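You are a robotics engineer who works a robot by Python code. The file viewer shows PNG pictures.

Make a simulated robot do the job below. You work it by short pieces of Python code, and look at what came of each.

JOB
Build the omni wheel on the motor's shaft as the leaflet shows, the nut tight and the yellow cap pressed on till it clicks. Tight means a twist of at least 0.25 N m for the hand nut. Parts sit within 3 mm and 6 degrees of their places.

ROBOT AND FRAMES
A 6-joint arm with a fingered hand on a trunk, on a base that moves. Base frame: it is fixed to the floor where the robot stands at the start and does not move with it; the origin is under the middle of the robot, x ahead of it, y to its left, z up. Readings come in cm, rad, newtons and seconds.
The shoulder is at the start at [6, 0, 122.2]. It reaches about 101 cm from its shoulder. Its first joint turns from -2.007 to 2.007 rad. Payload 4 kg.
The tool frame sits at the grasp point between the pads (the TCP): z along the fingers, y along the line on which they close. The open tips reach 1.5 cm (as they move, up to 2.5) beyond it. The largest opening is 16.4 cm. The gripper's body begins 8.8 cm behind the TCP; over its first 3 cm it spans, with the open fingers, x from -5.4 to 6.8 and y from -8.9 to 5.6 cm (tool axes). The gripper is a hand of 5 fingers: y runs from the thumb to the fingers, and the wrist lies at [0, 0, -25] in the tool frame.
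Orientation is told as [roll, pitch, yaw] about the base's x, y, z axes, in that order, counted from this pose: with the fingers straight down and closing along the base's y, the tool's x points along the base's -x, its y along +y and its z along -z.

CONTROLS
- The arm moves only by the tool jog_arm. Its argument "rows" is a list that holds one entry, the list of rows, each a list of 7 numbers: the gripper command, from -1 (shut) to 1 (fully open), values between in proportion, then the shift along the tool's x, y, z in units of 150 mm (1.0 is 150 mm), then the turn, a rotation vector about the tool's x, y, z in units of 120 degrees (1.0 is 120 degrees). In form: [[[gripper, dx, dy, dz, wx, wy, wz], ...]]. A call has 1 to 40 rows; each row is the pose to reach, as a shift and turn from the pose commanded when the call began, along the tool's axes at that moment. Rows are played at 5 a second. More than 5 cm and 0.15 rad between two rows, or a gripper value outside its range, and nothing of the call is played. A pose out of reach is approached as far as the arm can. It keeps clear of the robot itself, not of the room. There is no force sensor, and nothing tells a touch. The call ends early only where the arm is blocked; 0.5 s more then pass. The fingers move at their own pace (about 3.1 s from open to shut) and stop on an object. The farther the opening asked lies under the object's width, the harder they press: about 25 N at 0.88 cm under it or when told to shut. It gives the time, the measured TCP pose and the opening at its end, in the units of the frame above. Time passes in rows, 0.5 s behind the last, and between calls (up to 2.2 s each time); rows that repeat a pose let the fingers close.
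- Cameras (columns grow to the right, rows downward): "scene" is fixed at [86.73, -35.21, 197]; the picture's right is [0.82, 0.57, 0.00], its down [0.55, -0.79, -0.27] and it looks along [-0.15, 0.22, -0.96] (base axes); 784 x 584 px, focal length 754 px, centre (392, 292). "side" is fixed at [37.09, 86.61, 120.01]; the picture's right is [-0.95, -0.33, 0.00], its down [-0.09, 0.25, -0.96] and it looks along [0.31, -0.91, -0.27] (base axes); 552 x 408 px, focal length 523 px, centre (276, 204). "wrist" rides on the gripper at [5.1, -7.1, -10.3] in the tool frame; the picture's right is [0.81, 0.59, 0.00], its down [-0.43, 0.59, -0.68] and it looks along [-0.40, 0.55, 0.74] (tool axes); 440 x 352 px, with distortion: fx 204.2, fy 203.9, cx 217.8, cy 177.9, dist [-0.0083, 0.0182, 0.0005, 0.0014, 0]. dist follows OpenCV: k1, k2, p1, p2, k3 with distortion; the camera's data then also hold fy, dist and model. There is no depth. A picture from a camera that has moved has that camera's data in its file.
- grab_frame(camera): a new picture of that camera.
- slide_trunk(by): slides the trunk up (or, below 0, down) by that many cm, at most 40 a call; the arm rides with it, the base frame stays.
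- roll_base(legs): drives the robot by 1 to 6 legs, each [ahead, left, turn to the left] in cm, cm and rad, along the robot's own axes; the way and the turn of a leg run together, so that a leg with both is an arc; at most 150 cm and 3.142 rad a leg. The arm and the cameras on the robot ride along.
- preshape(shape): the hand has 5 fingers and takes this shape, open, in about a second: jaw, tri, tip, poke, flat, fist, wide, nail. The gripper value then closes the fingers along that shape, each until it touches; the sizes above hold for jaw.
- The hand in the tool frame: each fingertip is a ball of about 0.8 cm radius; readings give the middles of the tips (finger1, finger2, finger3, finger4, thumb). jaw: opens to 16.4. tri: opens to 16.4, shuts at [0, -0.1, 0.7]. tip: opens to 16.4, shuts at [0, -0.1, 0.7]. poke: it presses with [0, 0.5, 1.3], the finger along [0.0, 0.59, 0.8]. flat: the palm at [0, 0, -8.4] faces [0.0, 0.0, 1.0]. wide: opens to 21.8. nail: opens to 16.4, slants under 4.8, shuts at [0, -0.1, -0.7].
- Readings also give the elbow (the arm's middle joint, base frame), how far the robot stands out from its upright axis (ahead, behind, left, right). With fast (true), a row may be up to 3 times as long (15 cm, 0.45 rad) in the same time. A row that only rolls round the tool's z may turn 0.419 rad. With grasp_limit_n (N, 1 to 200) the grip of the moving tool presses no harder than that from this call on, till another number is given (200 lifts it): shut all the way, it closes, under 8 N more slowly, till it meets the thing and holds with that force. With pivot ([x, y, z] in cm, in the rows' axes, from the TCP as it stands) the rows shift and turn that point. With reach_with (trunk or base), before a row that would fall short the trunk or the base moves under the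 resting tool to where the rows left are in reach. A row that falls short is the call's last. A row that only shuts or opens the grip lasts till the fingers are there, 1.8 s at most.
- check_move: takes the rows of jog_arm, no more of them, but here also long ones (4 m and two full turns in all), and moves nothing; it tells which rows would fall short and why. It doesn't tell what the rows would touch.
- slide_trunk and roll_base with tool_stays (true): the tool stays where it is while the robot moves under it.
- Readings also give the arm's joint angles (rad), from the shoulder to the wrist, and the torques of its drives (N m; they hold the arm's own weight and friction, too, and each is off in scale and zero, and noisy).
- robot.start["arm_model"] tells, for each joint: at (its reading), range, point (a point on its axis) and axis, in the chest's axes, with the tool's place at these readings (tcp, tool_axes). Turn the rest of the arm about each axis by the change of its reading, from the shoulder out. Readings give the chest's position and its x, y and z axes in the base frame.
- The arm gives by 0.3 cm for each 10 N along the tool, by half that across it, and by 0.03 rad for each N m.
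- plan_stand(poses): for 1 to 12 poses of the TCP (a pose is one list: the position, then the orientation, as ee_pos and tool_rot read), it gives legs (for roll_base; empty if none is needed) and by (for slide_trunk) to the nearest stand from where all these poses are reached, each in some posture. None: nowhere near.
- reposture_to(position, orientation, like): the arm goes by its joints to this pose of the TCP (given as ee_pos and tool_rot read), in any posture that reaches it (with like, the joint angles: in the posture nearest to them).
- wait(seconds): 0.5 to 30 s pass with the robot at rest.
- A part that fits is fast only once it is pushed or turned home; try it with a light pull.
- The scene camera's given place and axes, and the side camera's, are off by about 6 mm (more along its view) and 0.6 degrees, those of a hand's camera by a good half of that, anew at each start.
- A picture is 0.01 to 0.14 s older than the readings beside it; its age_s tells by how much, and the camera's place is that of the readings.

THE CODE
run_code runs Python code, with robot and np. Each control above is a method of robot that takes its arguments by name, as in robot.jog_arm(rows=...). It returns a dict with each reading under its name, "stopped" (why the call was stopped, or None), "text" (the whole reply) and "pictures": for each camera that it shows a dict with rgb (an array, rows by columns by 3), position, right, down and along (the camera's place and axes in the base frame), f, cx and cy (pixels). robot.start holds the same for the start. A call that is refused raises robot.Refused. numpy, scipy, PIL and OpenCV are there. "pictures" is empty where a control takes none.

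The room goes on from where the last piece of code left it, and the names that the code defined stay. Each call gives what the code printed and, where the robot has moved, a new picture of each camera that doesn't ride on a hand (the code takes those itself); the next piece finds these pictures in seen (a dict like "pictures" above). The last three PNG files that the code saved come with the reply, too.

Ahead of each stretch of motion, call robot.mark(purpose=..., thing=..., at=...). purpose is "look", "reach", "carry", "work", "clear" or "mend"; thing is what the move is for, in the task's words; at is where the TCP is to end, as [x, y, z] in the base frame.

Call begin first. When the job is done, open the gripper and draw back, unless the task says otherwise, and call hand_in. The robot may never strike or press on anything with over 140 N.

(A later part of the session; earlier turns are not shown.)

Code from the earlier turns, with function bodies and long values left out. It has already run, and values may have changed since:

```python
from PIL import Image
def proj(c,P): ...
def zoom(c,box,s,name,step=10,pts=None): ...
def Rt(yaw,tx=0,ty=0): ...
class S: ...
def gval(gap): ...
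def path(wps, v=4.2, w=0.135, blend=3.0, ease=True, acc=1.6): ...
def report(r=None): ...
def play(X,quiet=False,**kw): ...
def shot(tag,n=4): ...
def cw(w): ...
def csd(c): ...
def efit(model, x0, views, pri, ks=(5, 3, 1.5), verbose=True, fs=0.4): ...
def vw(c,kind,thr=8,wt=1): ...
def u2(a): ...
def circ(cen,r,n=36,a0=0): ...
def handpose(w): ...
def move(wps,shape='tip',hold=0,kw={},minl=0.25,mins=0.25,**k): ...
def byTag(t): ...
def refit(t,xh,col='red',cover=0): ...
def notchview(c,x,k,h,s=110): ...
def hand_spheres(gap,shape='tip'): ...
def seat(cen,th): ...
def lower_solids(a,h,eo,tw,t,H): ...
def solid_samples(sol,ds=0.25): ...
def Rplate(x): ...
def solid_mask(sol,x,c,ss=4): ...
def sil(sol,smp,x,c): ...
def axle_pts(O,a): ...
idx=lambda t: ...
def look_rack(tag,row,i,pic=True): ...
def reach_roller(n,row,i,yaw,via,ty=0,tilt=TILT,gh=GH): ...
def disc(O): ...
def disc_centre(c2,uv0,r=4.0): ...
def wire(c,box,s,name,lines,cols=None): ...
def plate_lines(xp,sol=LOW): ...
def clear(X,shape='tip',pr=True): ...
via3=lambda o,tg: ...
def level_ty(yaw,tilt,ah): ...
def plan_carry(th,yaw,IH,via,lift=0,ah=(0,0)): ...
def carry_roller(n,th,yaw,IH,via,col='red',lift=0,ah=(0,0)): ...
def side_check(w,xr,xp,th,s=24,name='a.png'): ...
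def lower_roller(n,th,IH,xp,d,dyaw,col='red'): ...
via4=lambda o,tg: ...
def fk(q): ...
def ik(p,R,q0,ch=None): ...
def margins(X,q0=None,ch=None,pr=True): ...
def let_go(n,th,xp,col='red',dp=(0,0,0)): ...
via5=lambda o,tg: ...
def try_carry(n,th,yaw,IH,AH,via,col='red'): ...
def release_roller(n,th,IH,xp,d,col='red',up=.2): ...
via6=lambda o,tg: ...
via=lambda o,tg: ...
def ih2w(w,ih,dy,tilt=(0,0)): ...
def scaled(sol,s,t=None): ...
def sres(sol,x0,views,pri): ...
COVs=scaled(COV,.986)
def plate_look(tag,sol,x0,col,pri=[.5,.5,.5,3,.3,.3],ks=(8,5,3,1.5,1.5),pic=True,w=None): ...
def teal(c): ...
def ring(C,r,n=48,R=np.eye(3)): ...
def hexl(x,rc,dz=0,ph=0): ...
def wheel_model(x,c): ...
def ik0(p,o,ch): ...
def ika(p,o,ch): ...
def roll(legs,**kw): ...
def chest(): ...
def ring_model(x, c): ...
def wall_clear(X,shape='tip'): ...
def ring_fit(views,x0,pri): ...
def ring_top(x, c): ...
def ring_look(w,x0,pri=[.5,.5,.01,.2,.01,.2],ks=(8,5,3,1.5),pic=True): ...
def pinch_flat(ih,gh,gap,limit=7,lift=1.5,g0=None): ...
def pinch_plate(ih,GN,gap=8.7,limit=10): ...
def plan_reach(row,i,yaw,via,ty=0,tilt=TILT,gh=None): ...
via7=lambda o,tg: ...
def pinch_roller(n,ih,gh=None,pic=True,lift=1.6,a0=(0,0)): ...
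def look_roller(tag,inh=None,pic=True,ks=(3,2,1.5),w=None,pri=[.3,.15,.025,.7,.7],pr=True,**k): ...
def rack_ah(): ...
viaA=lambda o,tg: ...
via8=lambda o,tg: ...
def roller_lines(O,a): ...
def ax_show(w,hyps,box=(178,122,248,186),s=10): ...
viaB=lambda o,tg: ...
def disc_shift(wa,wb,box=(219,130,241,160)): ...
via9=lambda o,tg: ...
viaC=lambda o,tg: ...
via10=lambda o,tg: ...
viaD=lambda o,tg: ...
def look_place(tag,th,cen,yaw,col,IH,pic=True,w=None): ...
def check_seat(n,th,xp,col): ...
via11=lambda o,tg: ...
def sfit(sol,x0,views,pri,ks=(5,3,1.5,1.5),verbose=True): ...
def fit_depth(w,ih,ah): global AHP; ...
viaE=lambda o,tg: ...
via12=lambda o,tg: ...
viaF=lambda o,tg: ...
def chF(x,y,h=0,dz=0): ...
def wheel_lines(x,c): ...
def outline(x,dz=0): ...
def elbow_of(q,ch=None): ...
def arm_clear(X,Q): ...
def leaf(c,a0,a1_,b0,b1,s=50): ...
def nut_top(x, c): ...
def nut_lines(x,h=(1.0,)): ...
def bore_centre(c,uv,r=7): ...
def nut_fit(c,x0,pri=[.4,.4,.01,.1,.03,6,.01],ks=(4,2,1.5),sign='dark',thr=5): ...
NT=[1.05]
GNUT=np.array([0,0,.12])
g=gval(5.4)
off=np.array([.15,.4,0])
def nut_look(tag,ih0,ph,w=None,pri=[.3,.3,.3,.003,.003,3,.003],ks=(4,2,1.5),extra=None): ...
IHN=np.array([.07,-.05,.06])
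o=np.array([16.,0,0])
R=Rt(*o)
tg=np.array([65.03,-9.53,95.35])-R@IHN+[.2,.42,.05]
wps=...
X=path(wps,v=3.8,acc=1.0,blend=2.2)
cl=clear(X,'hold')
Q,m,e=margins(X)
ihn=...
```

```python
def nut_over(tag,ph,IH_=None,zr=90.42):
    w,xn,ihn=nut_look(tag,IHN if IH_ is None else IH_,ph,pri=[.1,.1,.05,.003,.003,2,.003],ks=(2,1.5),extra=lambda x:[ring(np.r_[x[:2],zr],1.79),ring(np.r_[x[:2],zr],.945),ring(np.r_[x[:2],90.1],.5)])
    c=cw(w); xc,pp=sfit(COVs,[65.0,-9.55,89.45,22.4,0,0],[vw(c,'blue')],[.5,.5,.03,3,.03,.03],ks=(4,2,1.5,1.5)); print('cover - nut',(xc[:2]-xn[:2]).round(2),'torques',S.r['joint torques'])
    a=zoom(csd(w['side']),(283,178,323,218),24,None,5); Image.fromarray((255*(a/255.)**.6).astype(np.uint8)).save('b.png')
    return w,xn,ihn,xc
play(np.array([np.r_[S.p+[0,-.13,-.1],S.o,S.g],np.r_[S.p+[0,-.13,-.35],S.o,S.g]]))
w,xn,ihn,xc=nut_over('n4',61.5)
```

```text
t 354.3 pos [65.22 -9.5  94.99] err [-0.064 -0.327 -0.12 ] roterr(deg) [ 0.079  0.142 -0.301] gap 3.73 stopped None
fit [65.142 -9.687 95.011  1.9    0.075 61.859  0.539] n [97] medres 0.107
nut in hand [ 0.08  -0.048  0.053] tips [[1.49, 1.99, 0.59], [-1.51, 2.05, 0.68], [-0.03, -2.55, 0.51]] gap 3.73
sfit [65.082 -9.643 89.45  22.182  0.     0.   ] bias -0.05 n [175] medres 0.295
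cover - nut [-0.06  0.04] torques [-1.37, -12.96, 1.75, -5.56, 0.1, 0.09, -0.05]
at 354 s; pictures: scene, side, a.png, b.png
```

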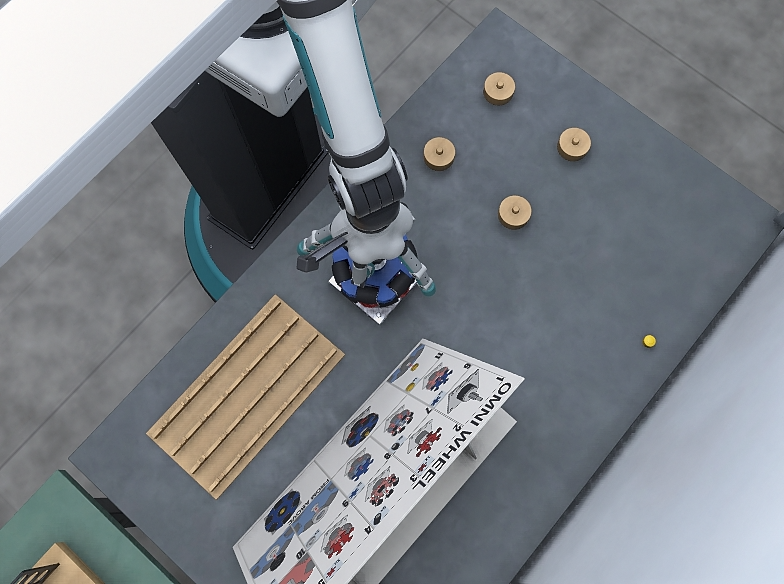

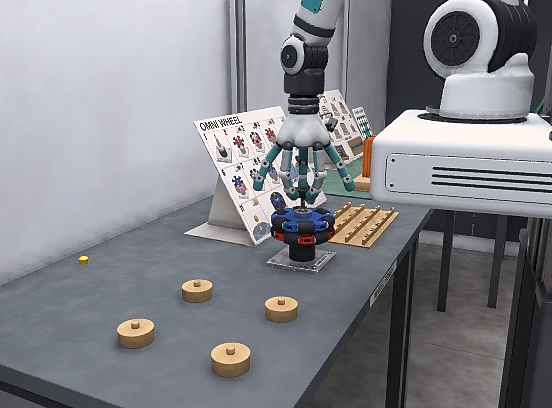

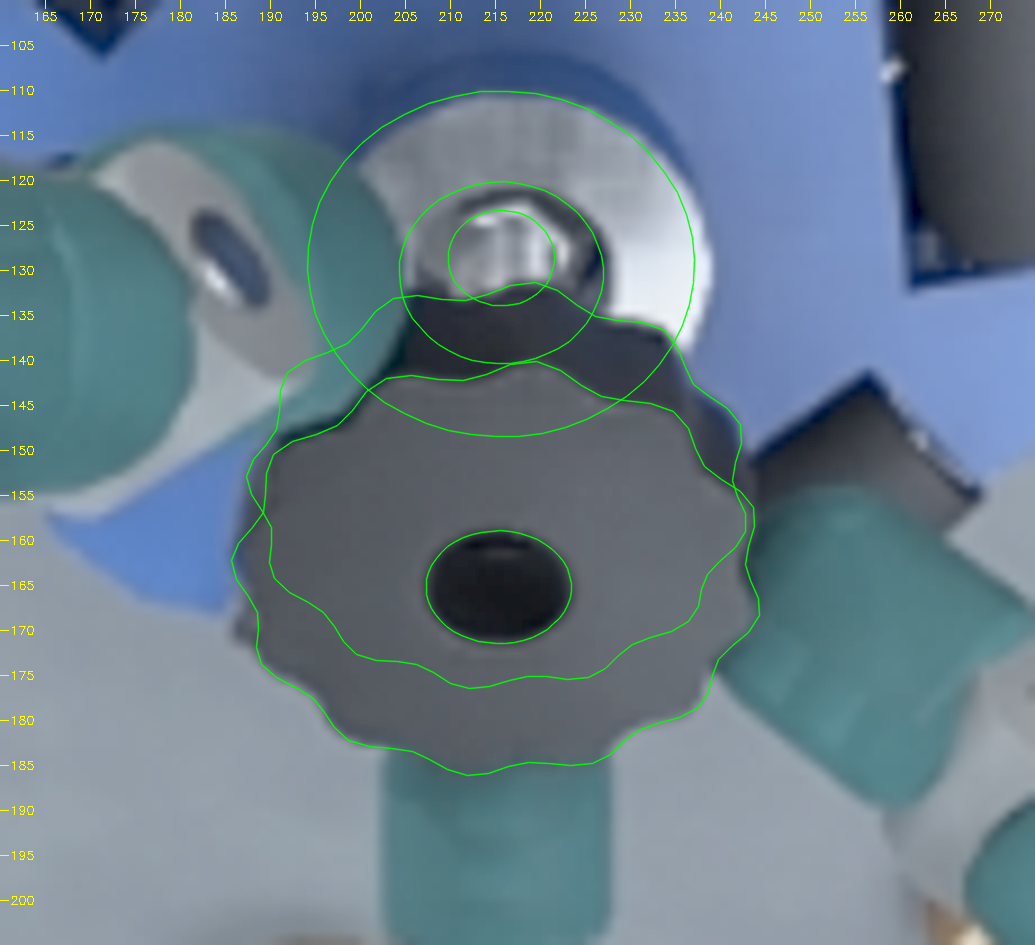

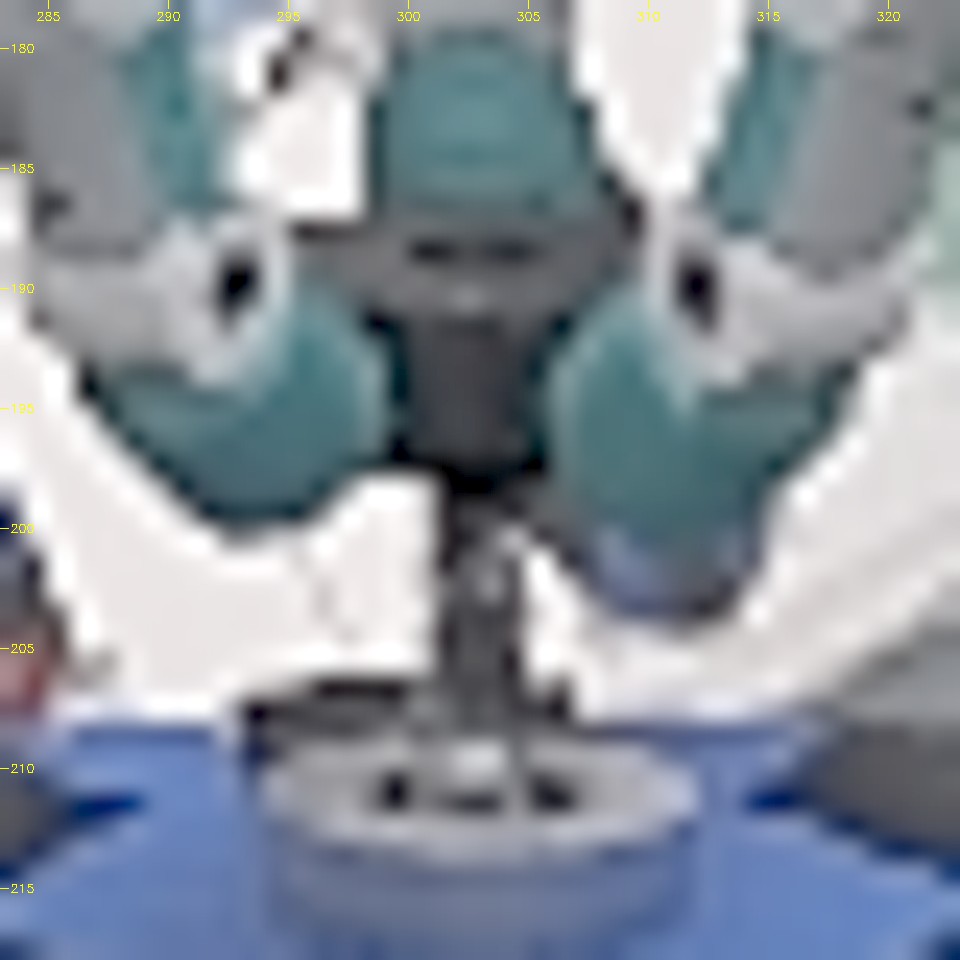

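```python
robot.mark(purpose='work',thing='hand nut',at=[65.05,-9.55,92.0])
dd=np.array([-.09,.02,0]); play(np.array([np.r_[S.p+dd+[0,0,z],S.o,S.g] for z in(0,-.15,-.3,-.45,-.6)]))
w,xn,ihn,xc=nut_over('n5',61.5)
```

```text
t 355.5 pos [65.05 -9.47 94.39] err [-0.144 -0.317 -0.12 ] roterr(deg) [ 0.079  0.142 -0.301] gap 3.73 stopped None
fit [64.995 -9.566 94.327  1.9    0.075 61.285  0.538] n [89] medres 0.083
nut in hand [ 0.082 -0.052  0.05 ] tips [[1.49, 1.99, 0.59], [-1.51, 2.05, 0.68], [-0.03, -2.55, 0.51]] gap 3.73
sfit [64.993 -9.598 89.45  22.302  0.     0.   ] bias -0.14 n [181] medres 0.295
cover - nut [-0.   -0.03] torques [-1.15, -12.81, 1.75, -4.92, -0.01, -0.11, -0.04]
at 356 s; pictures: scene, side, a.png, b.png
```

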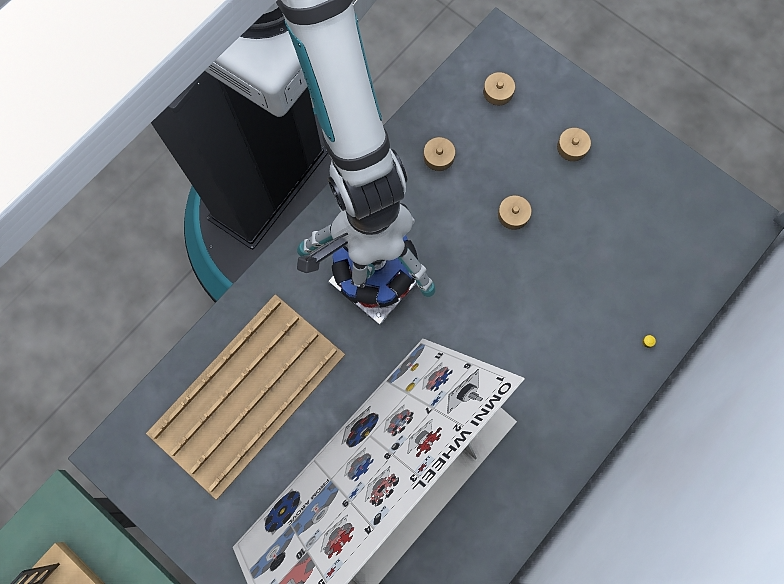

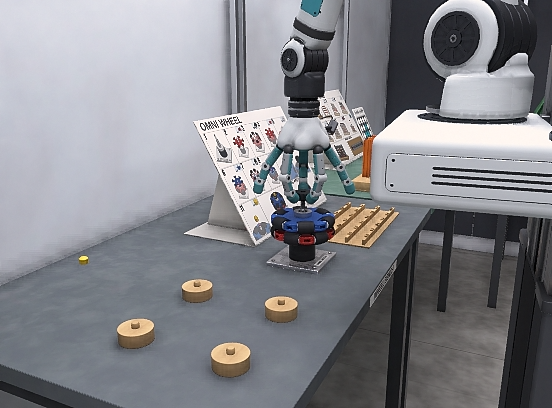

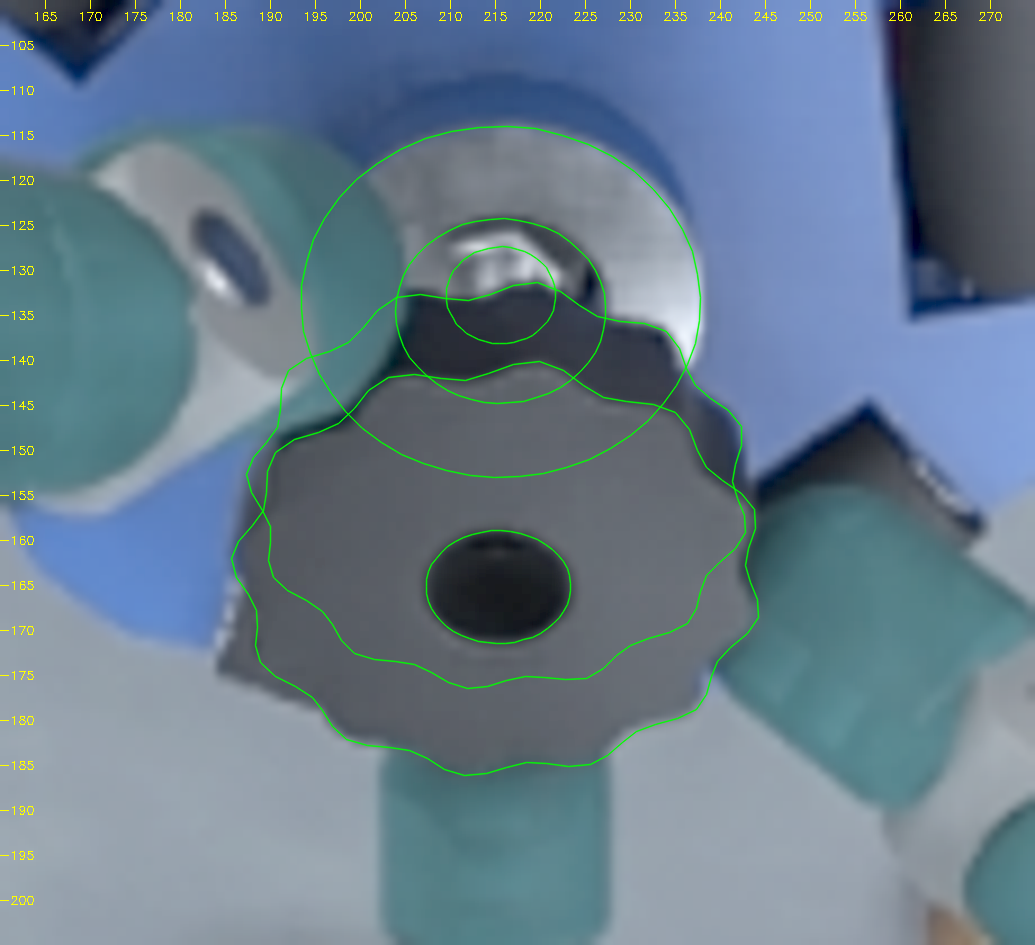

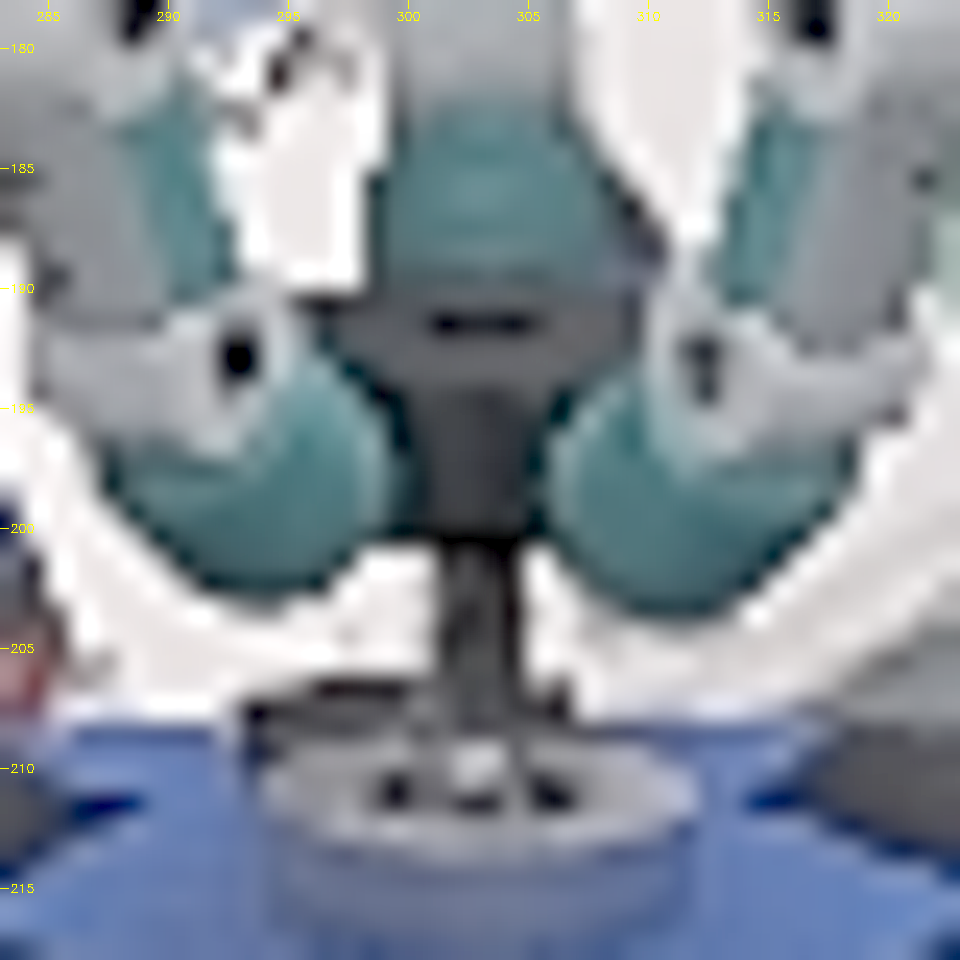

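```python
NL=[(S.p[2],xn[2],ihn[2],S.r['joint torques'])]
for i in range(3):
    play(np.array([np.r_[S.p+[0,0,z],S.o,S.g] for z in(-.17,-.34,-.5)]))
    w,xn,ihn,xc=nut_over('n6%d'%i,61.5); NL.append((S.p[2],xn[2],ihn[2],S.r['joint torques']))
    if xn[2]-S.p[2]>0.02 or S.r['joint torques'][1]>-11.3: break
for l in NL: print(np.round(l[:3],2),l[3])
```

```text
t 356.4 pos [65.09 -9.51 93.86] err [-0.104 -0.357 -0.15 ] roterr(deg) [ 0.079  0.142 -0.301] gap 3.73 stopped None
fit [64.982 -9.603 93.874  1.9    0.075 62.048  0.538] n [86] medres 0.132
nut in hand [ 0.071 -0.057  0.045] tips [[1.49, 1.99, 0.59], [-1.51, 2.05, 0.68], [-0.03, -2.55, 0.51]] gap 3.73
sfit [65.034 -9.605 89.45  22.39   0.     0.   ] bias -0.09 n [185] medres 0.288
cover - nut [ 0.05 -0.  ] torques [-0.81, -12.49, 1.66, -4.08, 0.05, 0.1, -0.02]
t 357.3 pos [65.08 -9.44 93.29] err [-0.114 -0.287 -0.22 ] roterr(deg) [ 0.079  0.142 -0.301] gap 3.73 stopped None
fit [65.051 -9.6   93.237  1.9    0.075 61.084  0.552] n [69] medres 0.081
nut in hand [ 0.079 -0.108  0.032] tips [[1.49, 1.99, 0.59], [-1.51, 2.05, 0.68], [-0.07, -2.68, 0.55]] gap 3.73
sfit [65.052 -9.612 89.45  22.406  0.     0.   ] bias -0.31 n [177] medres 0.375
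cover - nut [ 0.   -0.01] torques [-1.49, -13.26, 1.69, -4.45, 0.18, -0.04, -0.1]
t 358.3 pos [65.02 -9.53 92.91] err [-0.174 -0.377 -0.1  ] roterr(deg) [ 0.079  0.142 -0.301] gap 3.78 stopped None
fit [64.977 -9.655 92.988  1.9    0.074 63.288  0.535] n [56] medres 0.358
nut in hand [ 0.079 -0.089 -0.062] tips [[1.4, 2.04, 0.6], [-1.56, 2.0, 0.6], [-0.07, -2.68, 0.55]] gap 3.78
sfit [65.036 -9.626 89.45  22.46   0.     0.   ] bias -0.22 n [167] medres 0.341
cover - nut [0.06 0.03] torques [-1.25, -13.15, 1.56, -3.3, 0.11, 0.25, -0.06]
[94.51 94.33  0.05] [-1.15, -12.81, 1.75, -4.92, -0.01, -0.11, -0.04]
[94.01 93.87  0.04] [-0.81, -12.49, 1.66, -4.08, 0.05, 0.1, -0.02]
[93.51 93.24  0.03] [-1.49, -13.26, 1.69, -4.45, 0.18, -0.04, -0.1]
[93.01 92.99 -0.06] [-1.25, -13.15, 1.56, -3.3, 0.11, 0.25, -0.06]
at 358 s; pictures: scene, side, a.png, b.png
```

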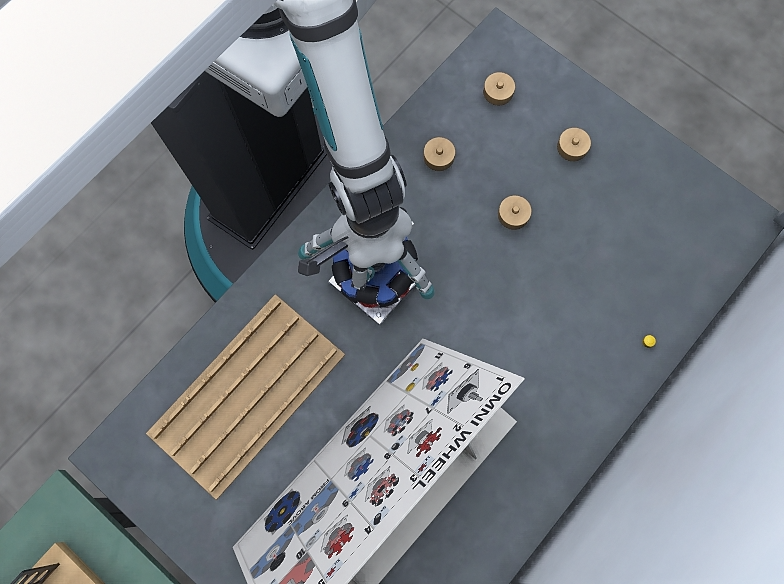

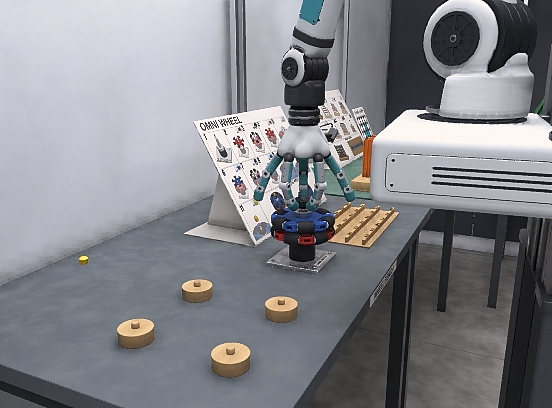

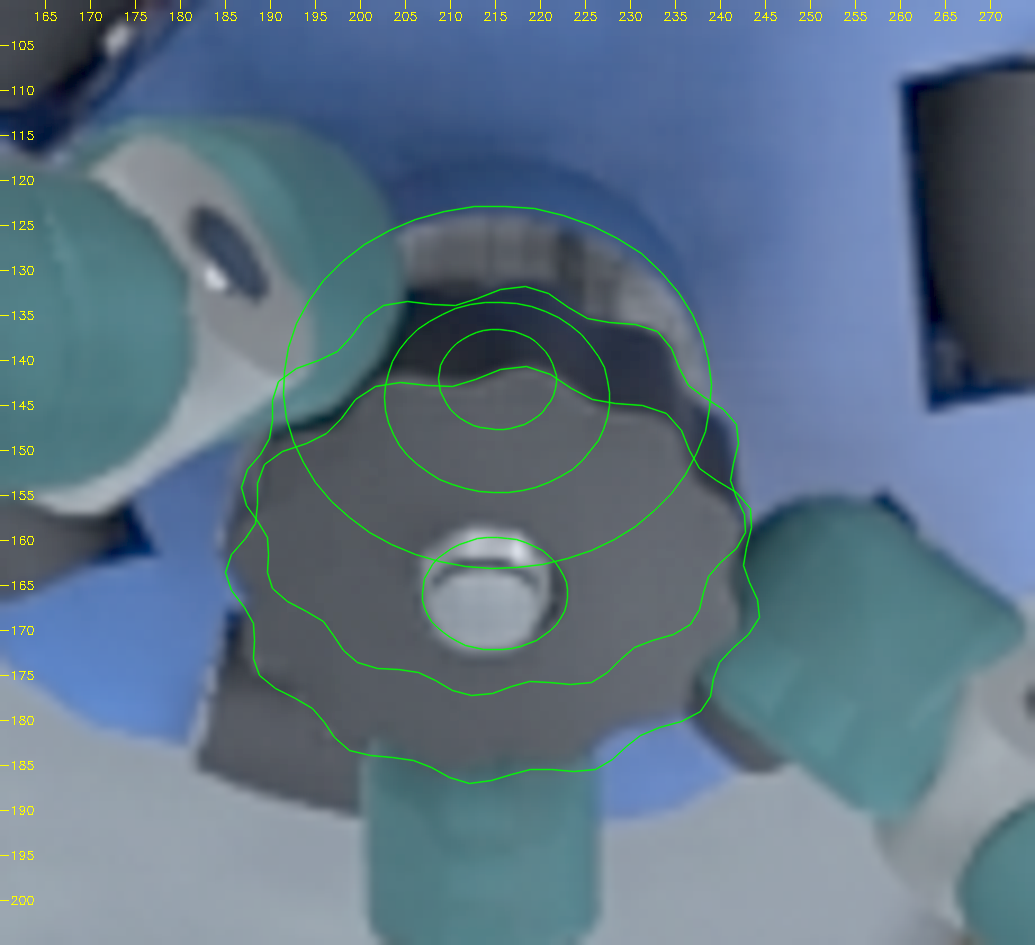

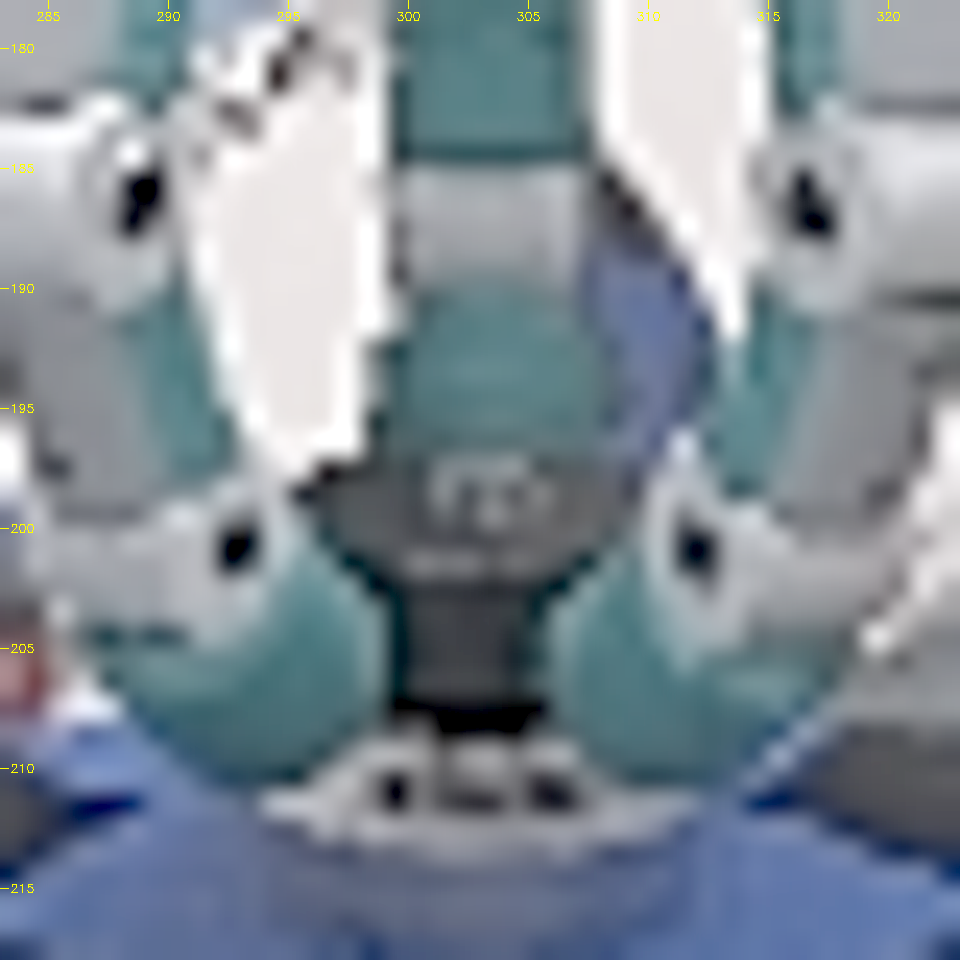

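```python
def nut_over(tag,ph,IH_=None,zr=90.42,w=None):
    w=w or shot(tag); c=cw(w); p,R=handpose(w)
    def m(x,c):
        P,T,N=nut_top(x,c); t=np.radians(np.arange(72)*5.+ph); near=np.c_[np.cos(t),np.sin(t),0*t]@(c['position']-x[:3])>0
        P=P.copy(); P[near]-=[0,0,NT[0]]; return P,T,N
    xn,E=efit(m,[*(p+R@(IHN if IH_ is None else IH_)),1.9,.075,ph,.535],[vw(c,'dark',4)],[.15,.15,.08,.003,.003,3,.003],ks=(2,1.5),verbose=False); ihn=R.T@(xn[:3]-p)
    print('nut',xn[:3].round(2),'phase %.1f (vs hand %.1f)'%(xn[5],(xn[5]-S.o[0]+15)%30-15),'in hand',ihn.round(2),'n',int(E[0][2].sum()),'tips',w['tips'][[1,2,4]].tolist(),'gap',S.r['finger_gap'])
    wire(c,(160,100,275,205),9,'a.png',nut_lines(xn,(1.05,)))
    xc,pp=sfit(COVs,[65.0,-9.55,89.45,22.4,0,0],[vw(c,'blue')],[.5,.5,.03,3,.03,.03],ks=(4,2,1.5,1.5),verbose=False); print('cover',xc[[0,1,3]].round(2),'cover - nut',(xc[:2]-xn[:2]).round(2),'torques',S.r['joint torques'])
    a=zoom(csd(w['side']),(283,183,323,223),24,None,5); Image.fromarray((255*(a/255.)**.6).astype(np.uint8)).save('b.png')
    return w,xn,ihn,xc
dd=np.array([.04,-.06,0]); play(np.array([np.r_[S.p+dd+[0,0,z],S.o,S.g] for z in(-.1,-.2,-.33)]))
w,xn,ihn,xc=nut_over('n7',61.5)
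```

```text
t 359.1 pos [65.03 -9.49 92.82] err [-0.204 -0.277  0.14 ] roterr(deg) [ 0.079  0.142 -0.301] gap 3.8 stopped None
nut [64.94 -9.53 92.77] phase 61.6 (vs hand -14.4) in hand [ 0.03 -0.02  0.06] n 30 tips [[1.56, 2.05, 0.55], [-1.56, 2.01, 0.62], [-0.01, -2.54, 0.44]] gap 3.8
cover [64.95 -9.52 22.43] cover - nut [0.01 0.01] torques [-1.43, -11.29, 1.68, -3.01, 0.17, 0.29, -0.09]
at 359 s; pictures: scene, side, a.png, b.png
```

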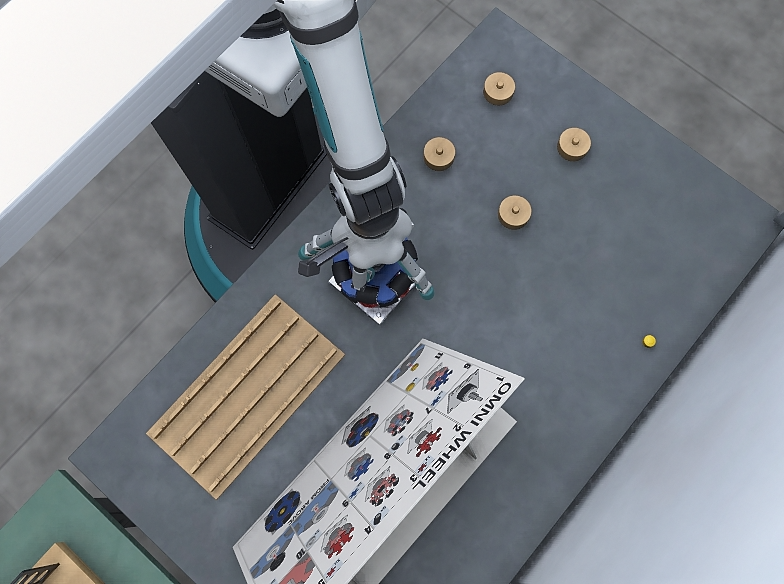

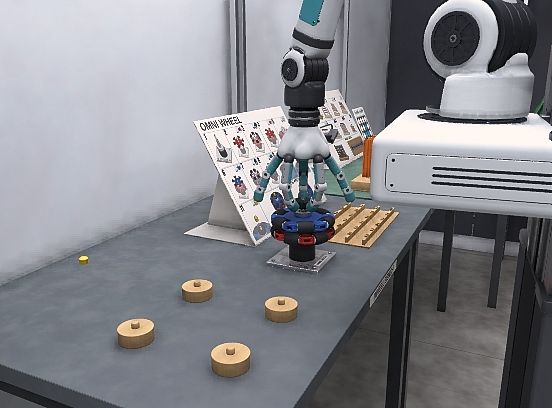

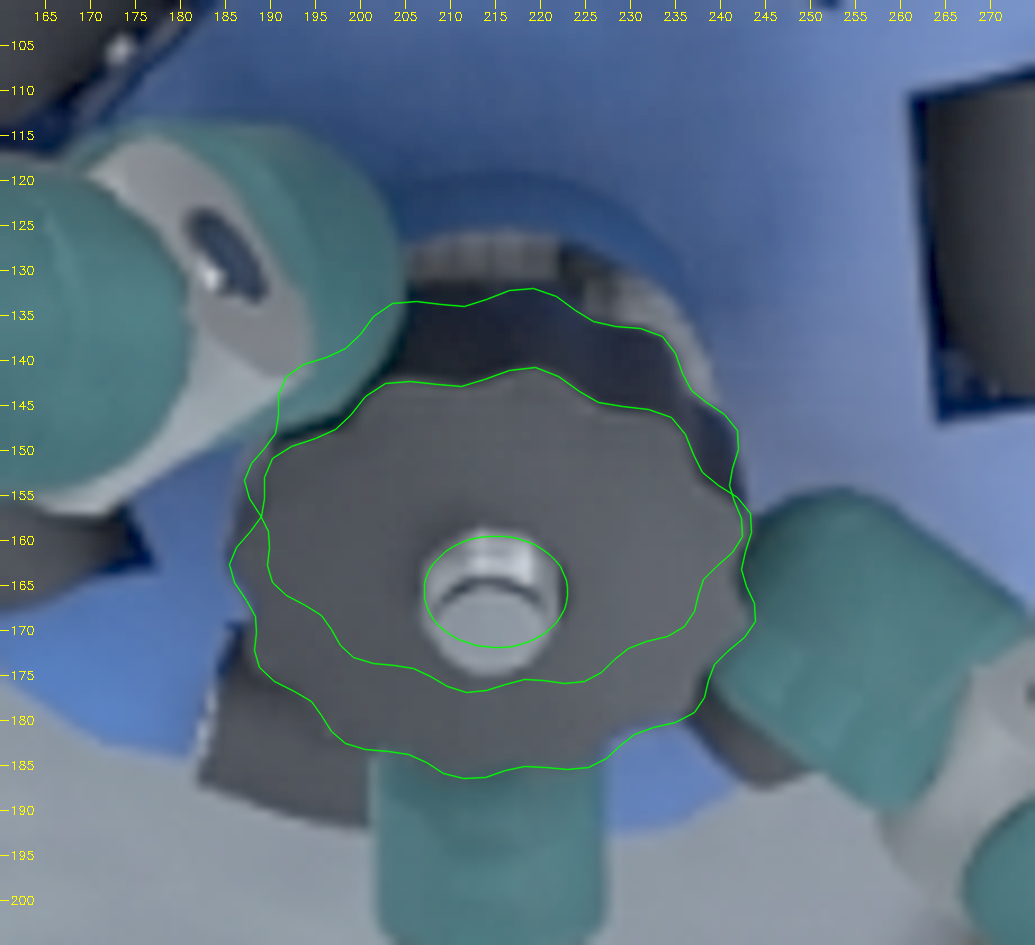

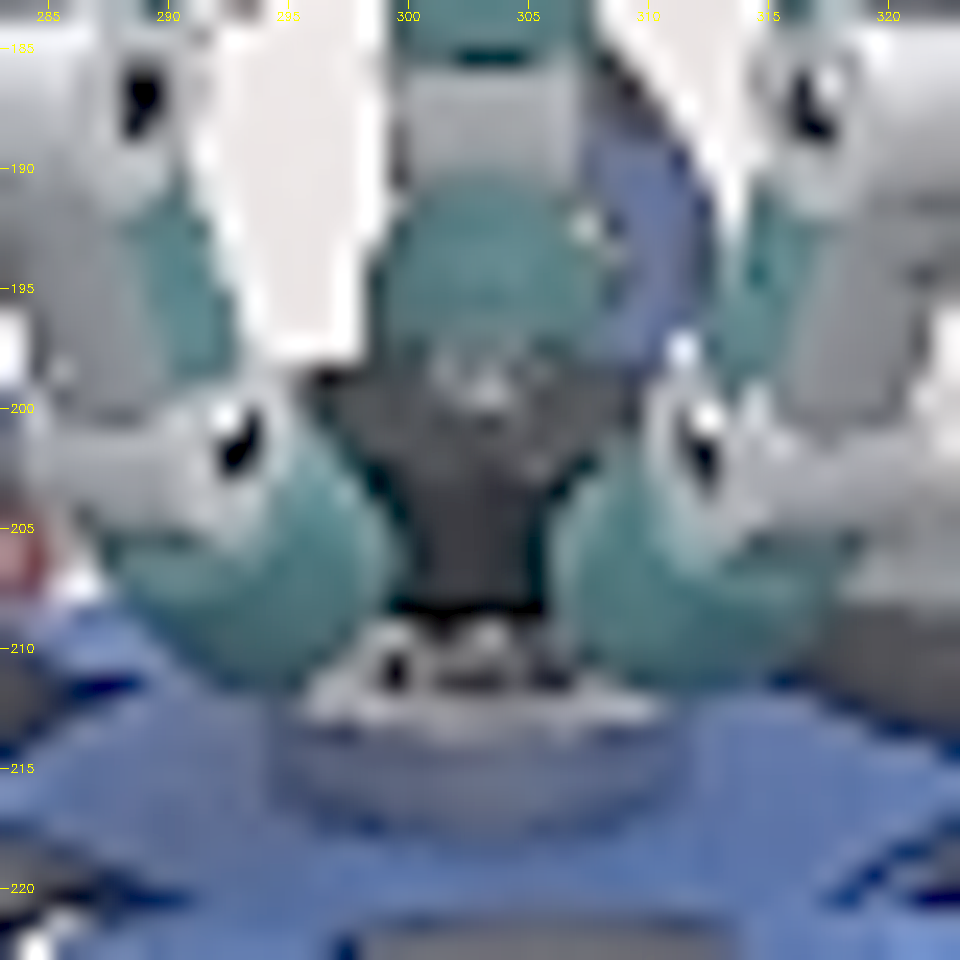

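```python
def turn(deg,step=23.5,g=None,pre=[],**kw):
    # clockwise from above for deg>0; pure rolls about the tool's z (tool upright)
    g=S.g if g is None else g; n=int(np.ceil(abs(deg)/step))
    rows=[[float(g),0,0,0,0,0,float(deg*(i+1)/n/120)] for i in range(n)]
    r=robot.jog_arm(rows=[list(pre)+rows],**kw); S.r=r; S.o=S.o+[-deg,0,0]; S.g=g
    S.log.append((S.p.copy(),S.o.copy(),S.g,{k:v for k,v in r.items() if k!='pictures'})); report()
    if r['stopped']: print(r['text'])
    print('j7 %.3f tau7 %.2f'%(r['joint angles'][6],r['joint torques'][6]),r["joints allow a turn about the tool's z of"]); return r
print(S.r["joints allow a turn about the tool's z of"],S.o)
turn(120,step=20)
w,xn,ihn,xc=nut_over('n8',61.6-120)
```

```text
[5.411, -0.524] [16.  0.  0.]
t 360.8 pos [65.13 -9.68 92.68] err [-0.104 -0.467  0.   ] roterr(deg) [-0.292  0.015 -0.393] gap 3.84 stopped None
j7 -0.257 tau7 0.01 [3.316, -2.618]
nut [65.11 -9.57 92.71] phase -57.4 (vs hand -13.4) in hand [ 0.05 -0.05 -0.  ] n 50 tips [[1.56, 2.05, 0.55], [-1.56, 2.01, 0.62], [-0.01, -2.54, 0.44]] gap 3.84
cover [65.14 -9.61 22.33] cover - nut [ 0.03 -0.03] torques [-1.3, -11.81, 1.64, -1.98, 0.15, 0.53, 0.01]
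at 361 s; pictures: scene, side, a.png, b.png
```

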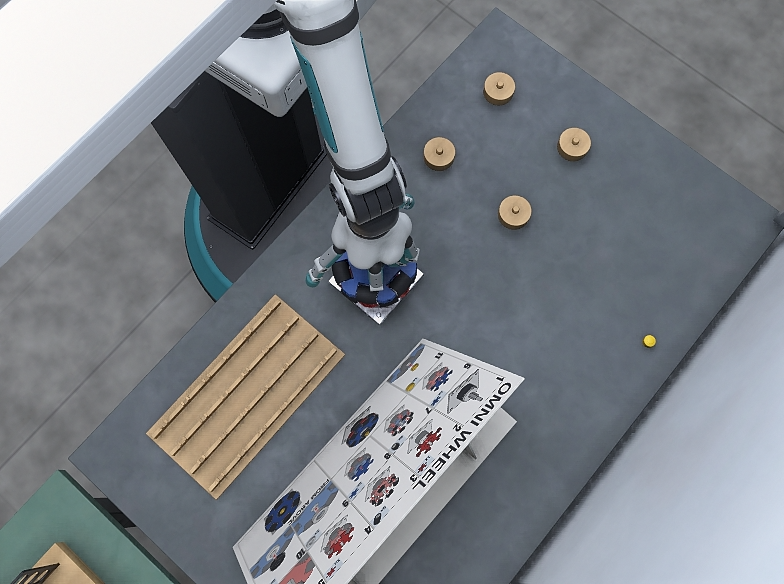

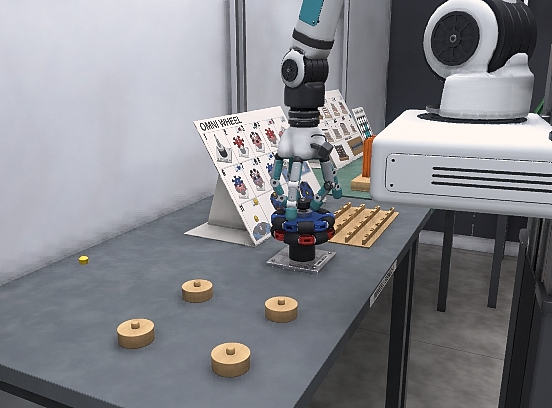

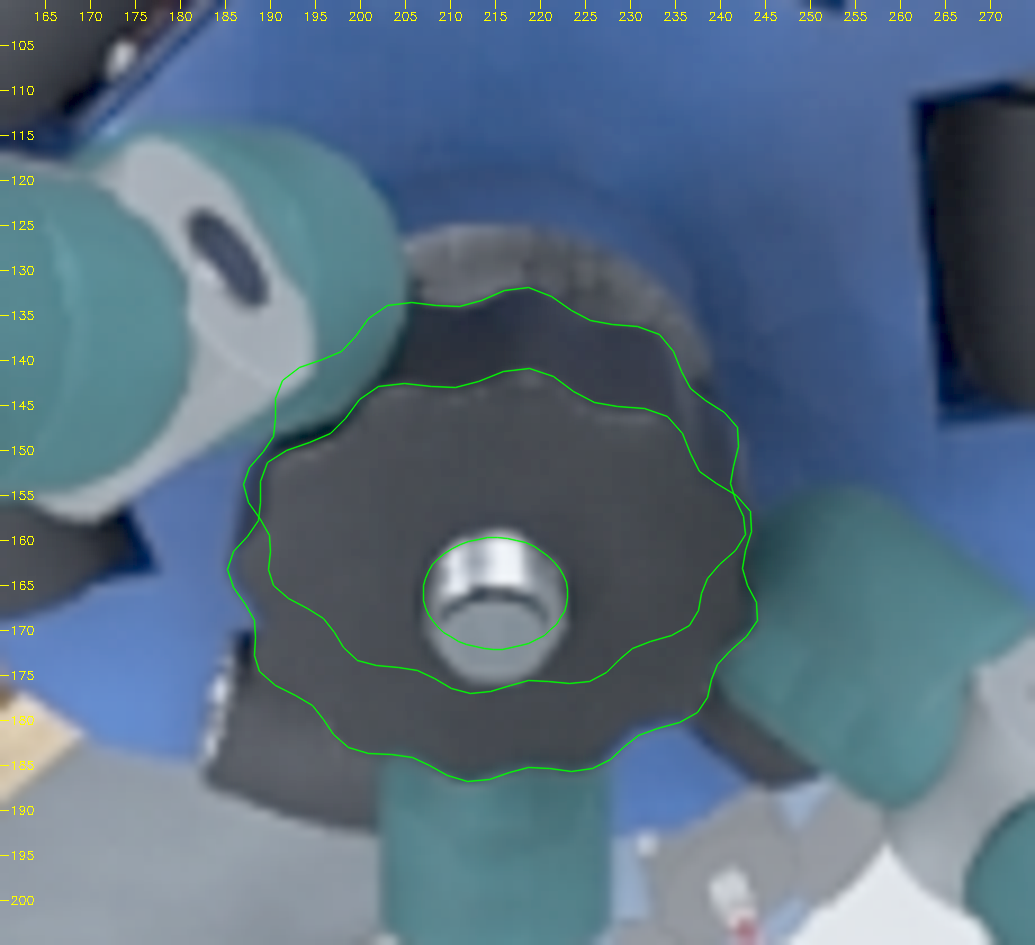

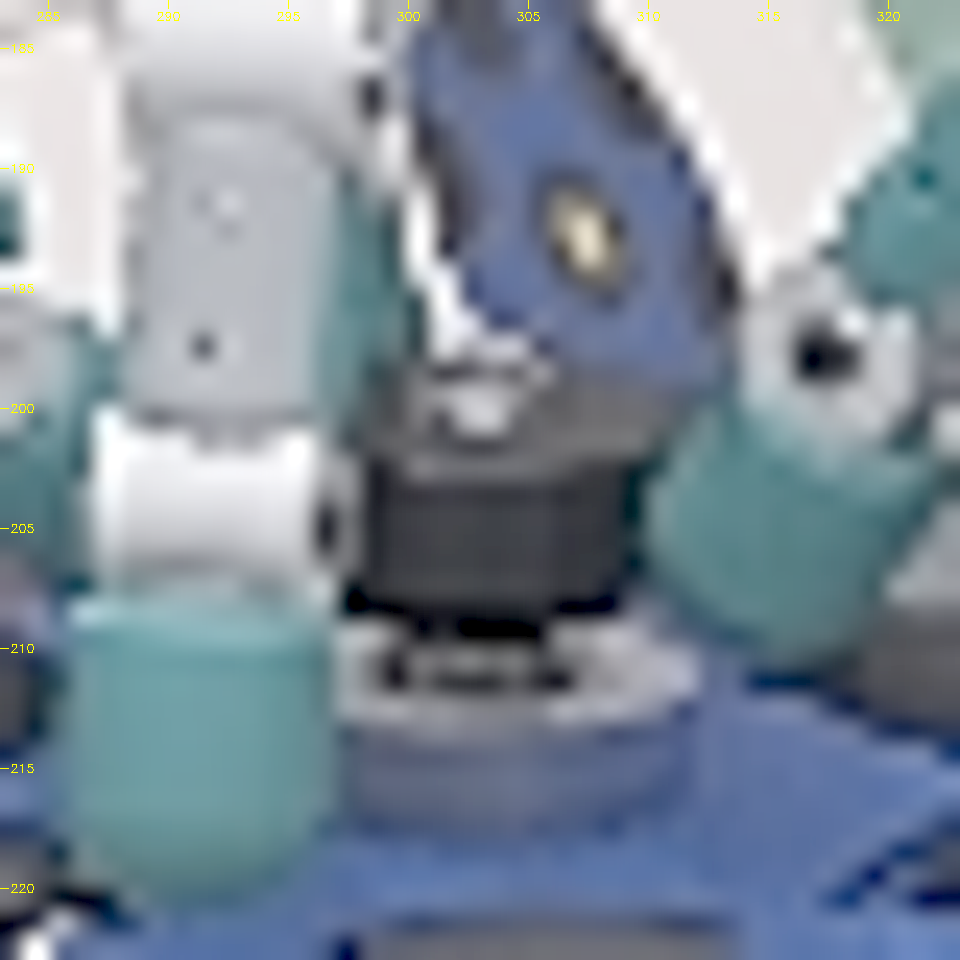

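```python
def turn(deg,step=23.5,g=None,dp=(0,0,0),**kw):
    # clockwise from above for deg>0; dp (base frame) is taken up in a first small row
    g=S.g if g is None else g; n=int(np.ceil(abs(deg)/step)); dp=np.array(dp,float); t=(Rt(*S.o).T@dp/15).tolist()
    a0=np.sign(deg)*min(7.5,abs(deg)) if np.any(dp) else 0; n=int(np.ceil(abs(deg-a0)/step))
    ang=([a0] if np.any(dp) else [])+[a0+(deg-a0)*(i+1)/n for i in range(n)]
    r=robot.jog_arm(rows=[[[float(g),*t,0,0,float(a/120)] for a in ang]],**kw); S.r=r; S.o=S.o+[-deg,0,0]; S.g=g; S.p=S.p+dp
    S.log.append((S.p.copy(),S.o.copy(),S.g,{k:v for k,v in r.items() if k!='pictures'})); report()
    if r['stopped']: print(r['text'])
    print('j7 %.3f tau7 %.2f'%(r['joint angles'][6],r['joint torques'][6]),r["joints allow a turn about the tool's z of"]); return r
turn(180,dp=np.r_[.08*u2(-29)[:2],-.08])
w,xn,ihn,xc=nut_over('n9',62.6-300)
```

```text
t 362.9 pos [65.06 -9.64 92.61] err [-0.243 -0.389  0.01 ] roterr(deg) [-0.097  0.32  -0.084] gap 3.82 stopped None
j7 2.883 tau7 -0.03 [0.175, -5.76]
nut [65.13 -9.74 92.56] phase -237.2 (vs hand -13.2) in hand [ 0.06 -0.03 -0.01] n 30 tips [[1.56, 2.05, 0.55], [-1.56, 2.01, 0.62], [-0.01, -2.54, 0.44]] gap 3.82
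cover [65.08 -9.72 22.53] cover - nut [-0.06  0.02] torques [-1.12, -13.35, 1.87, -4.84, 0.14, -0.47, -0.03]
at 363 s; pictures: scene, side, a.png, b.png
```

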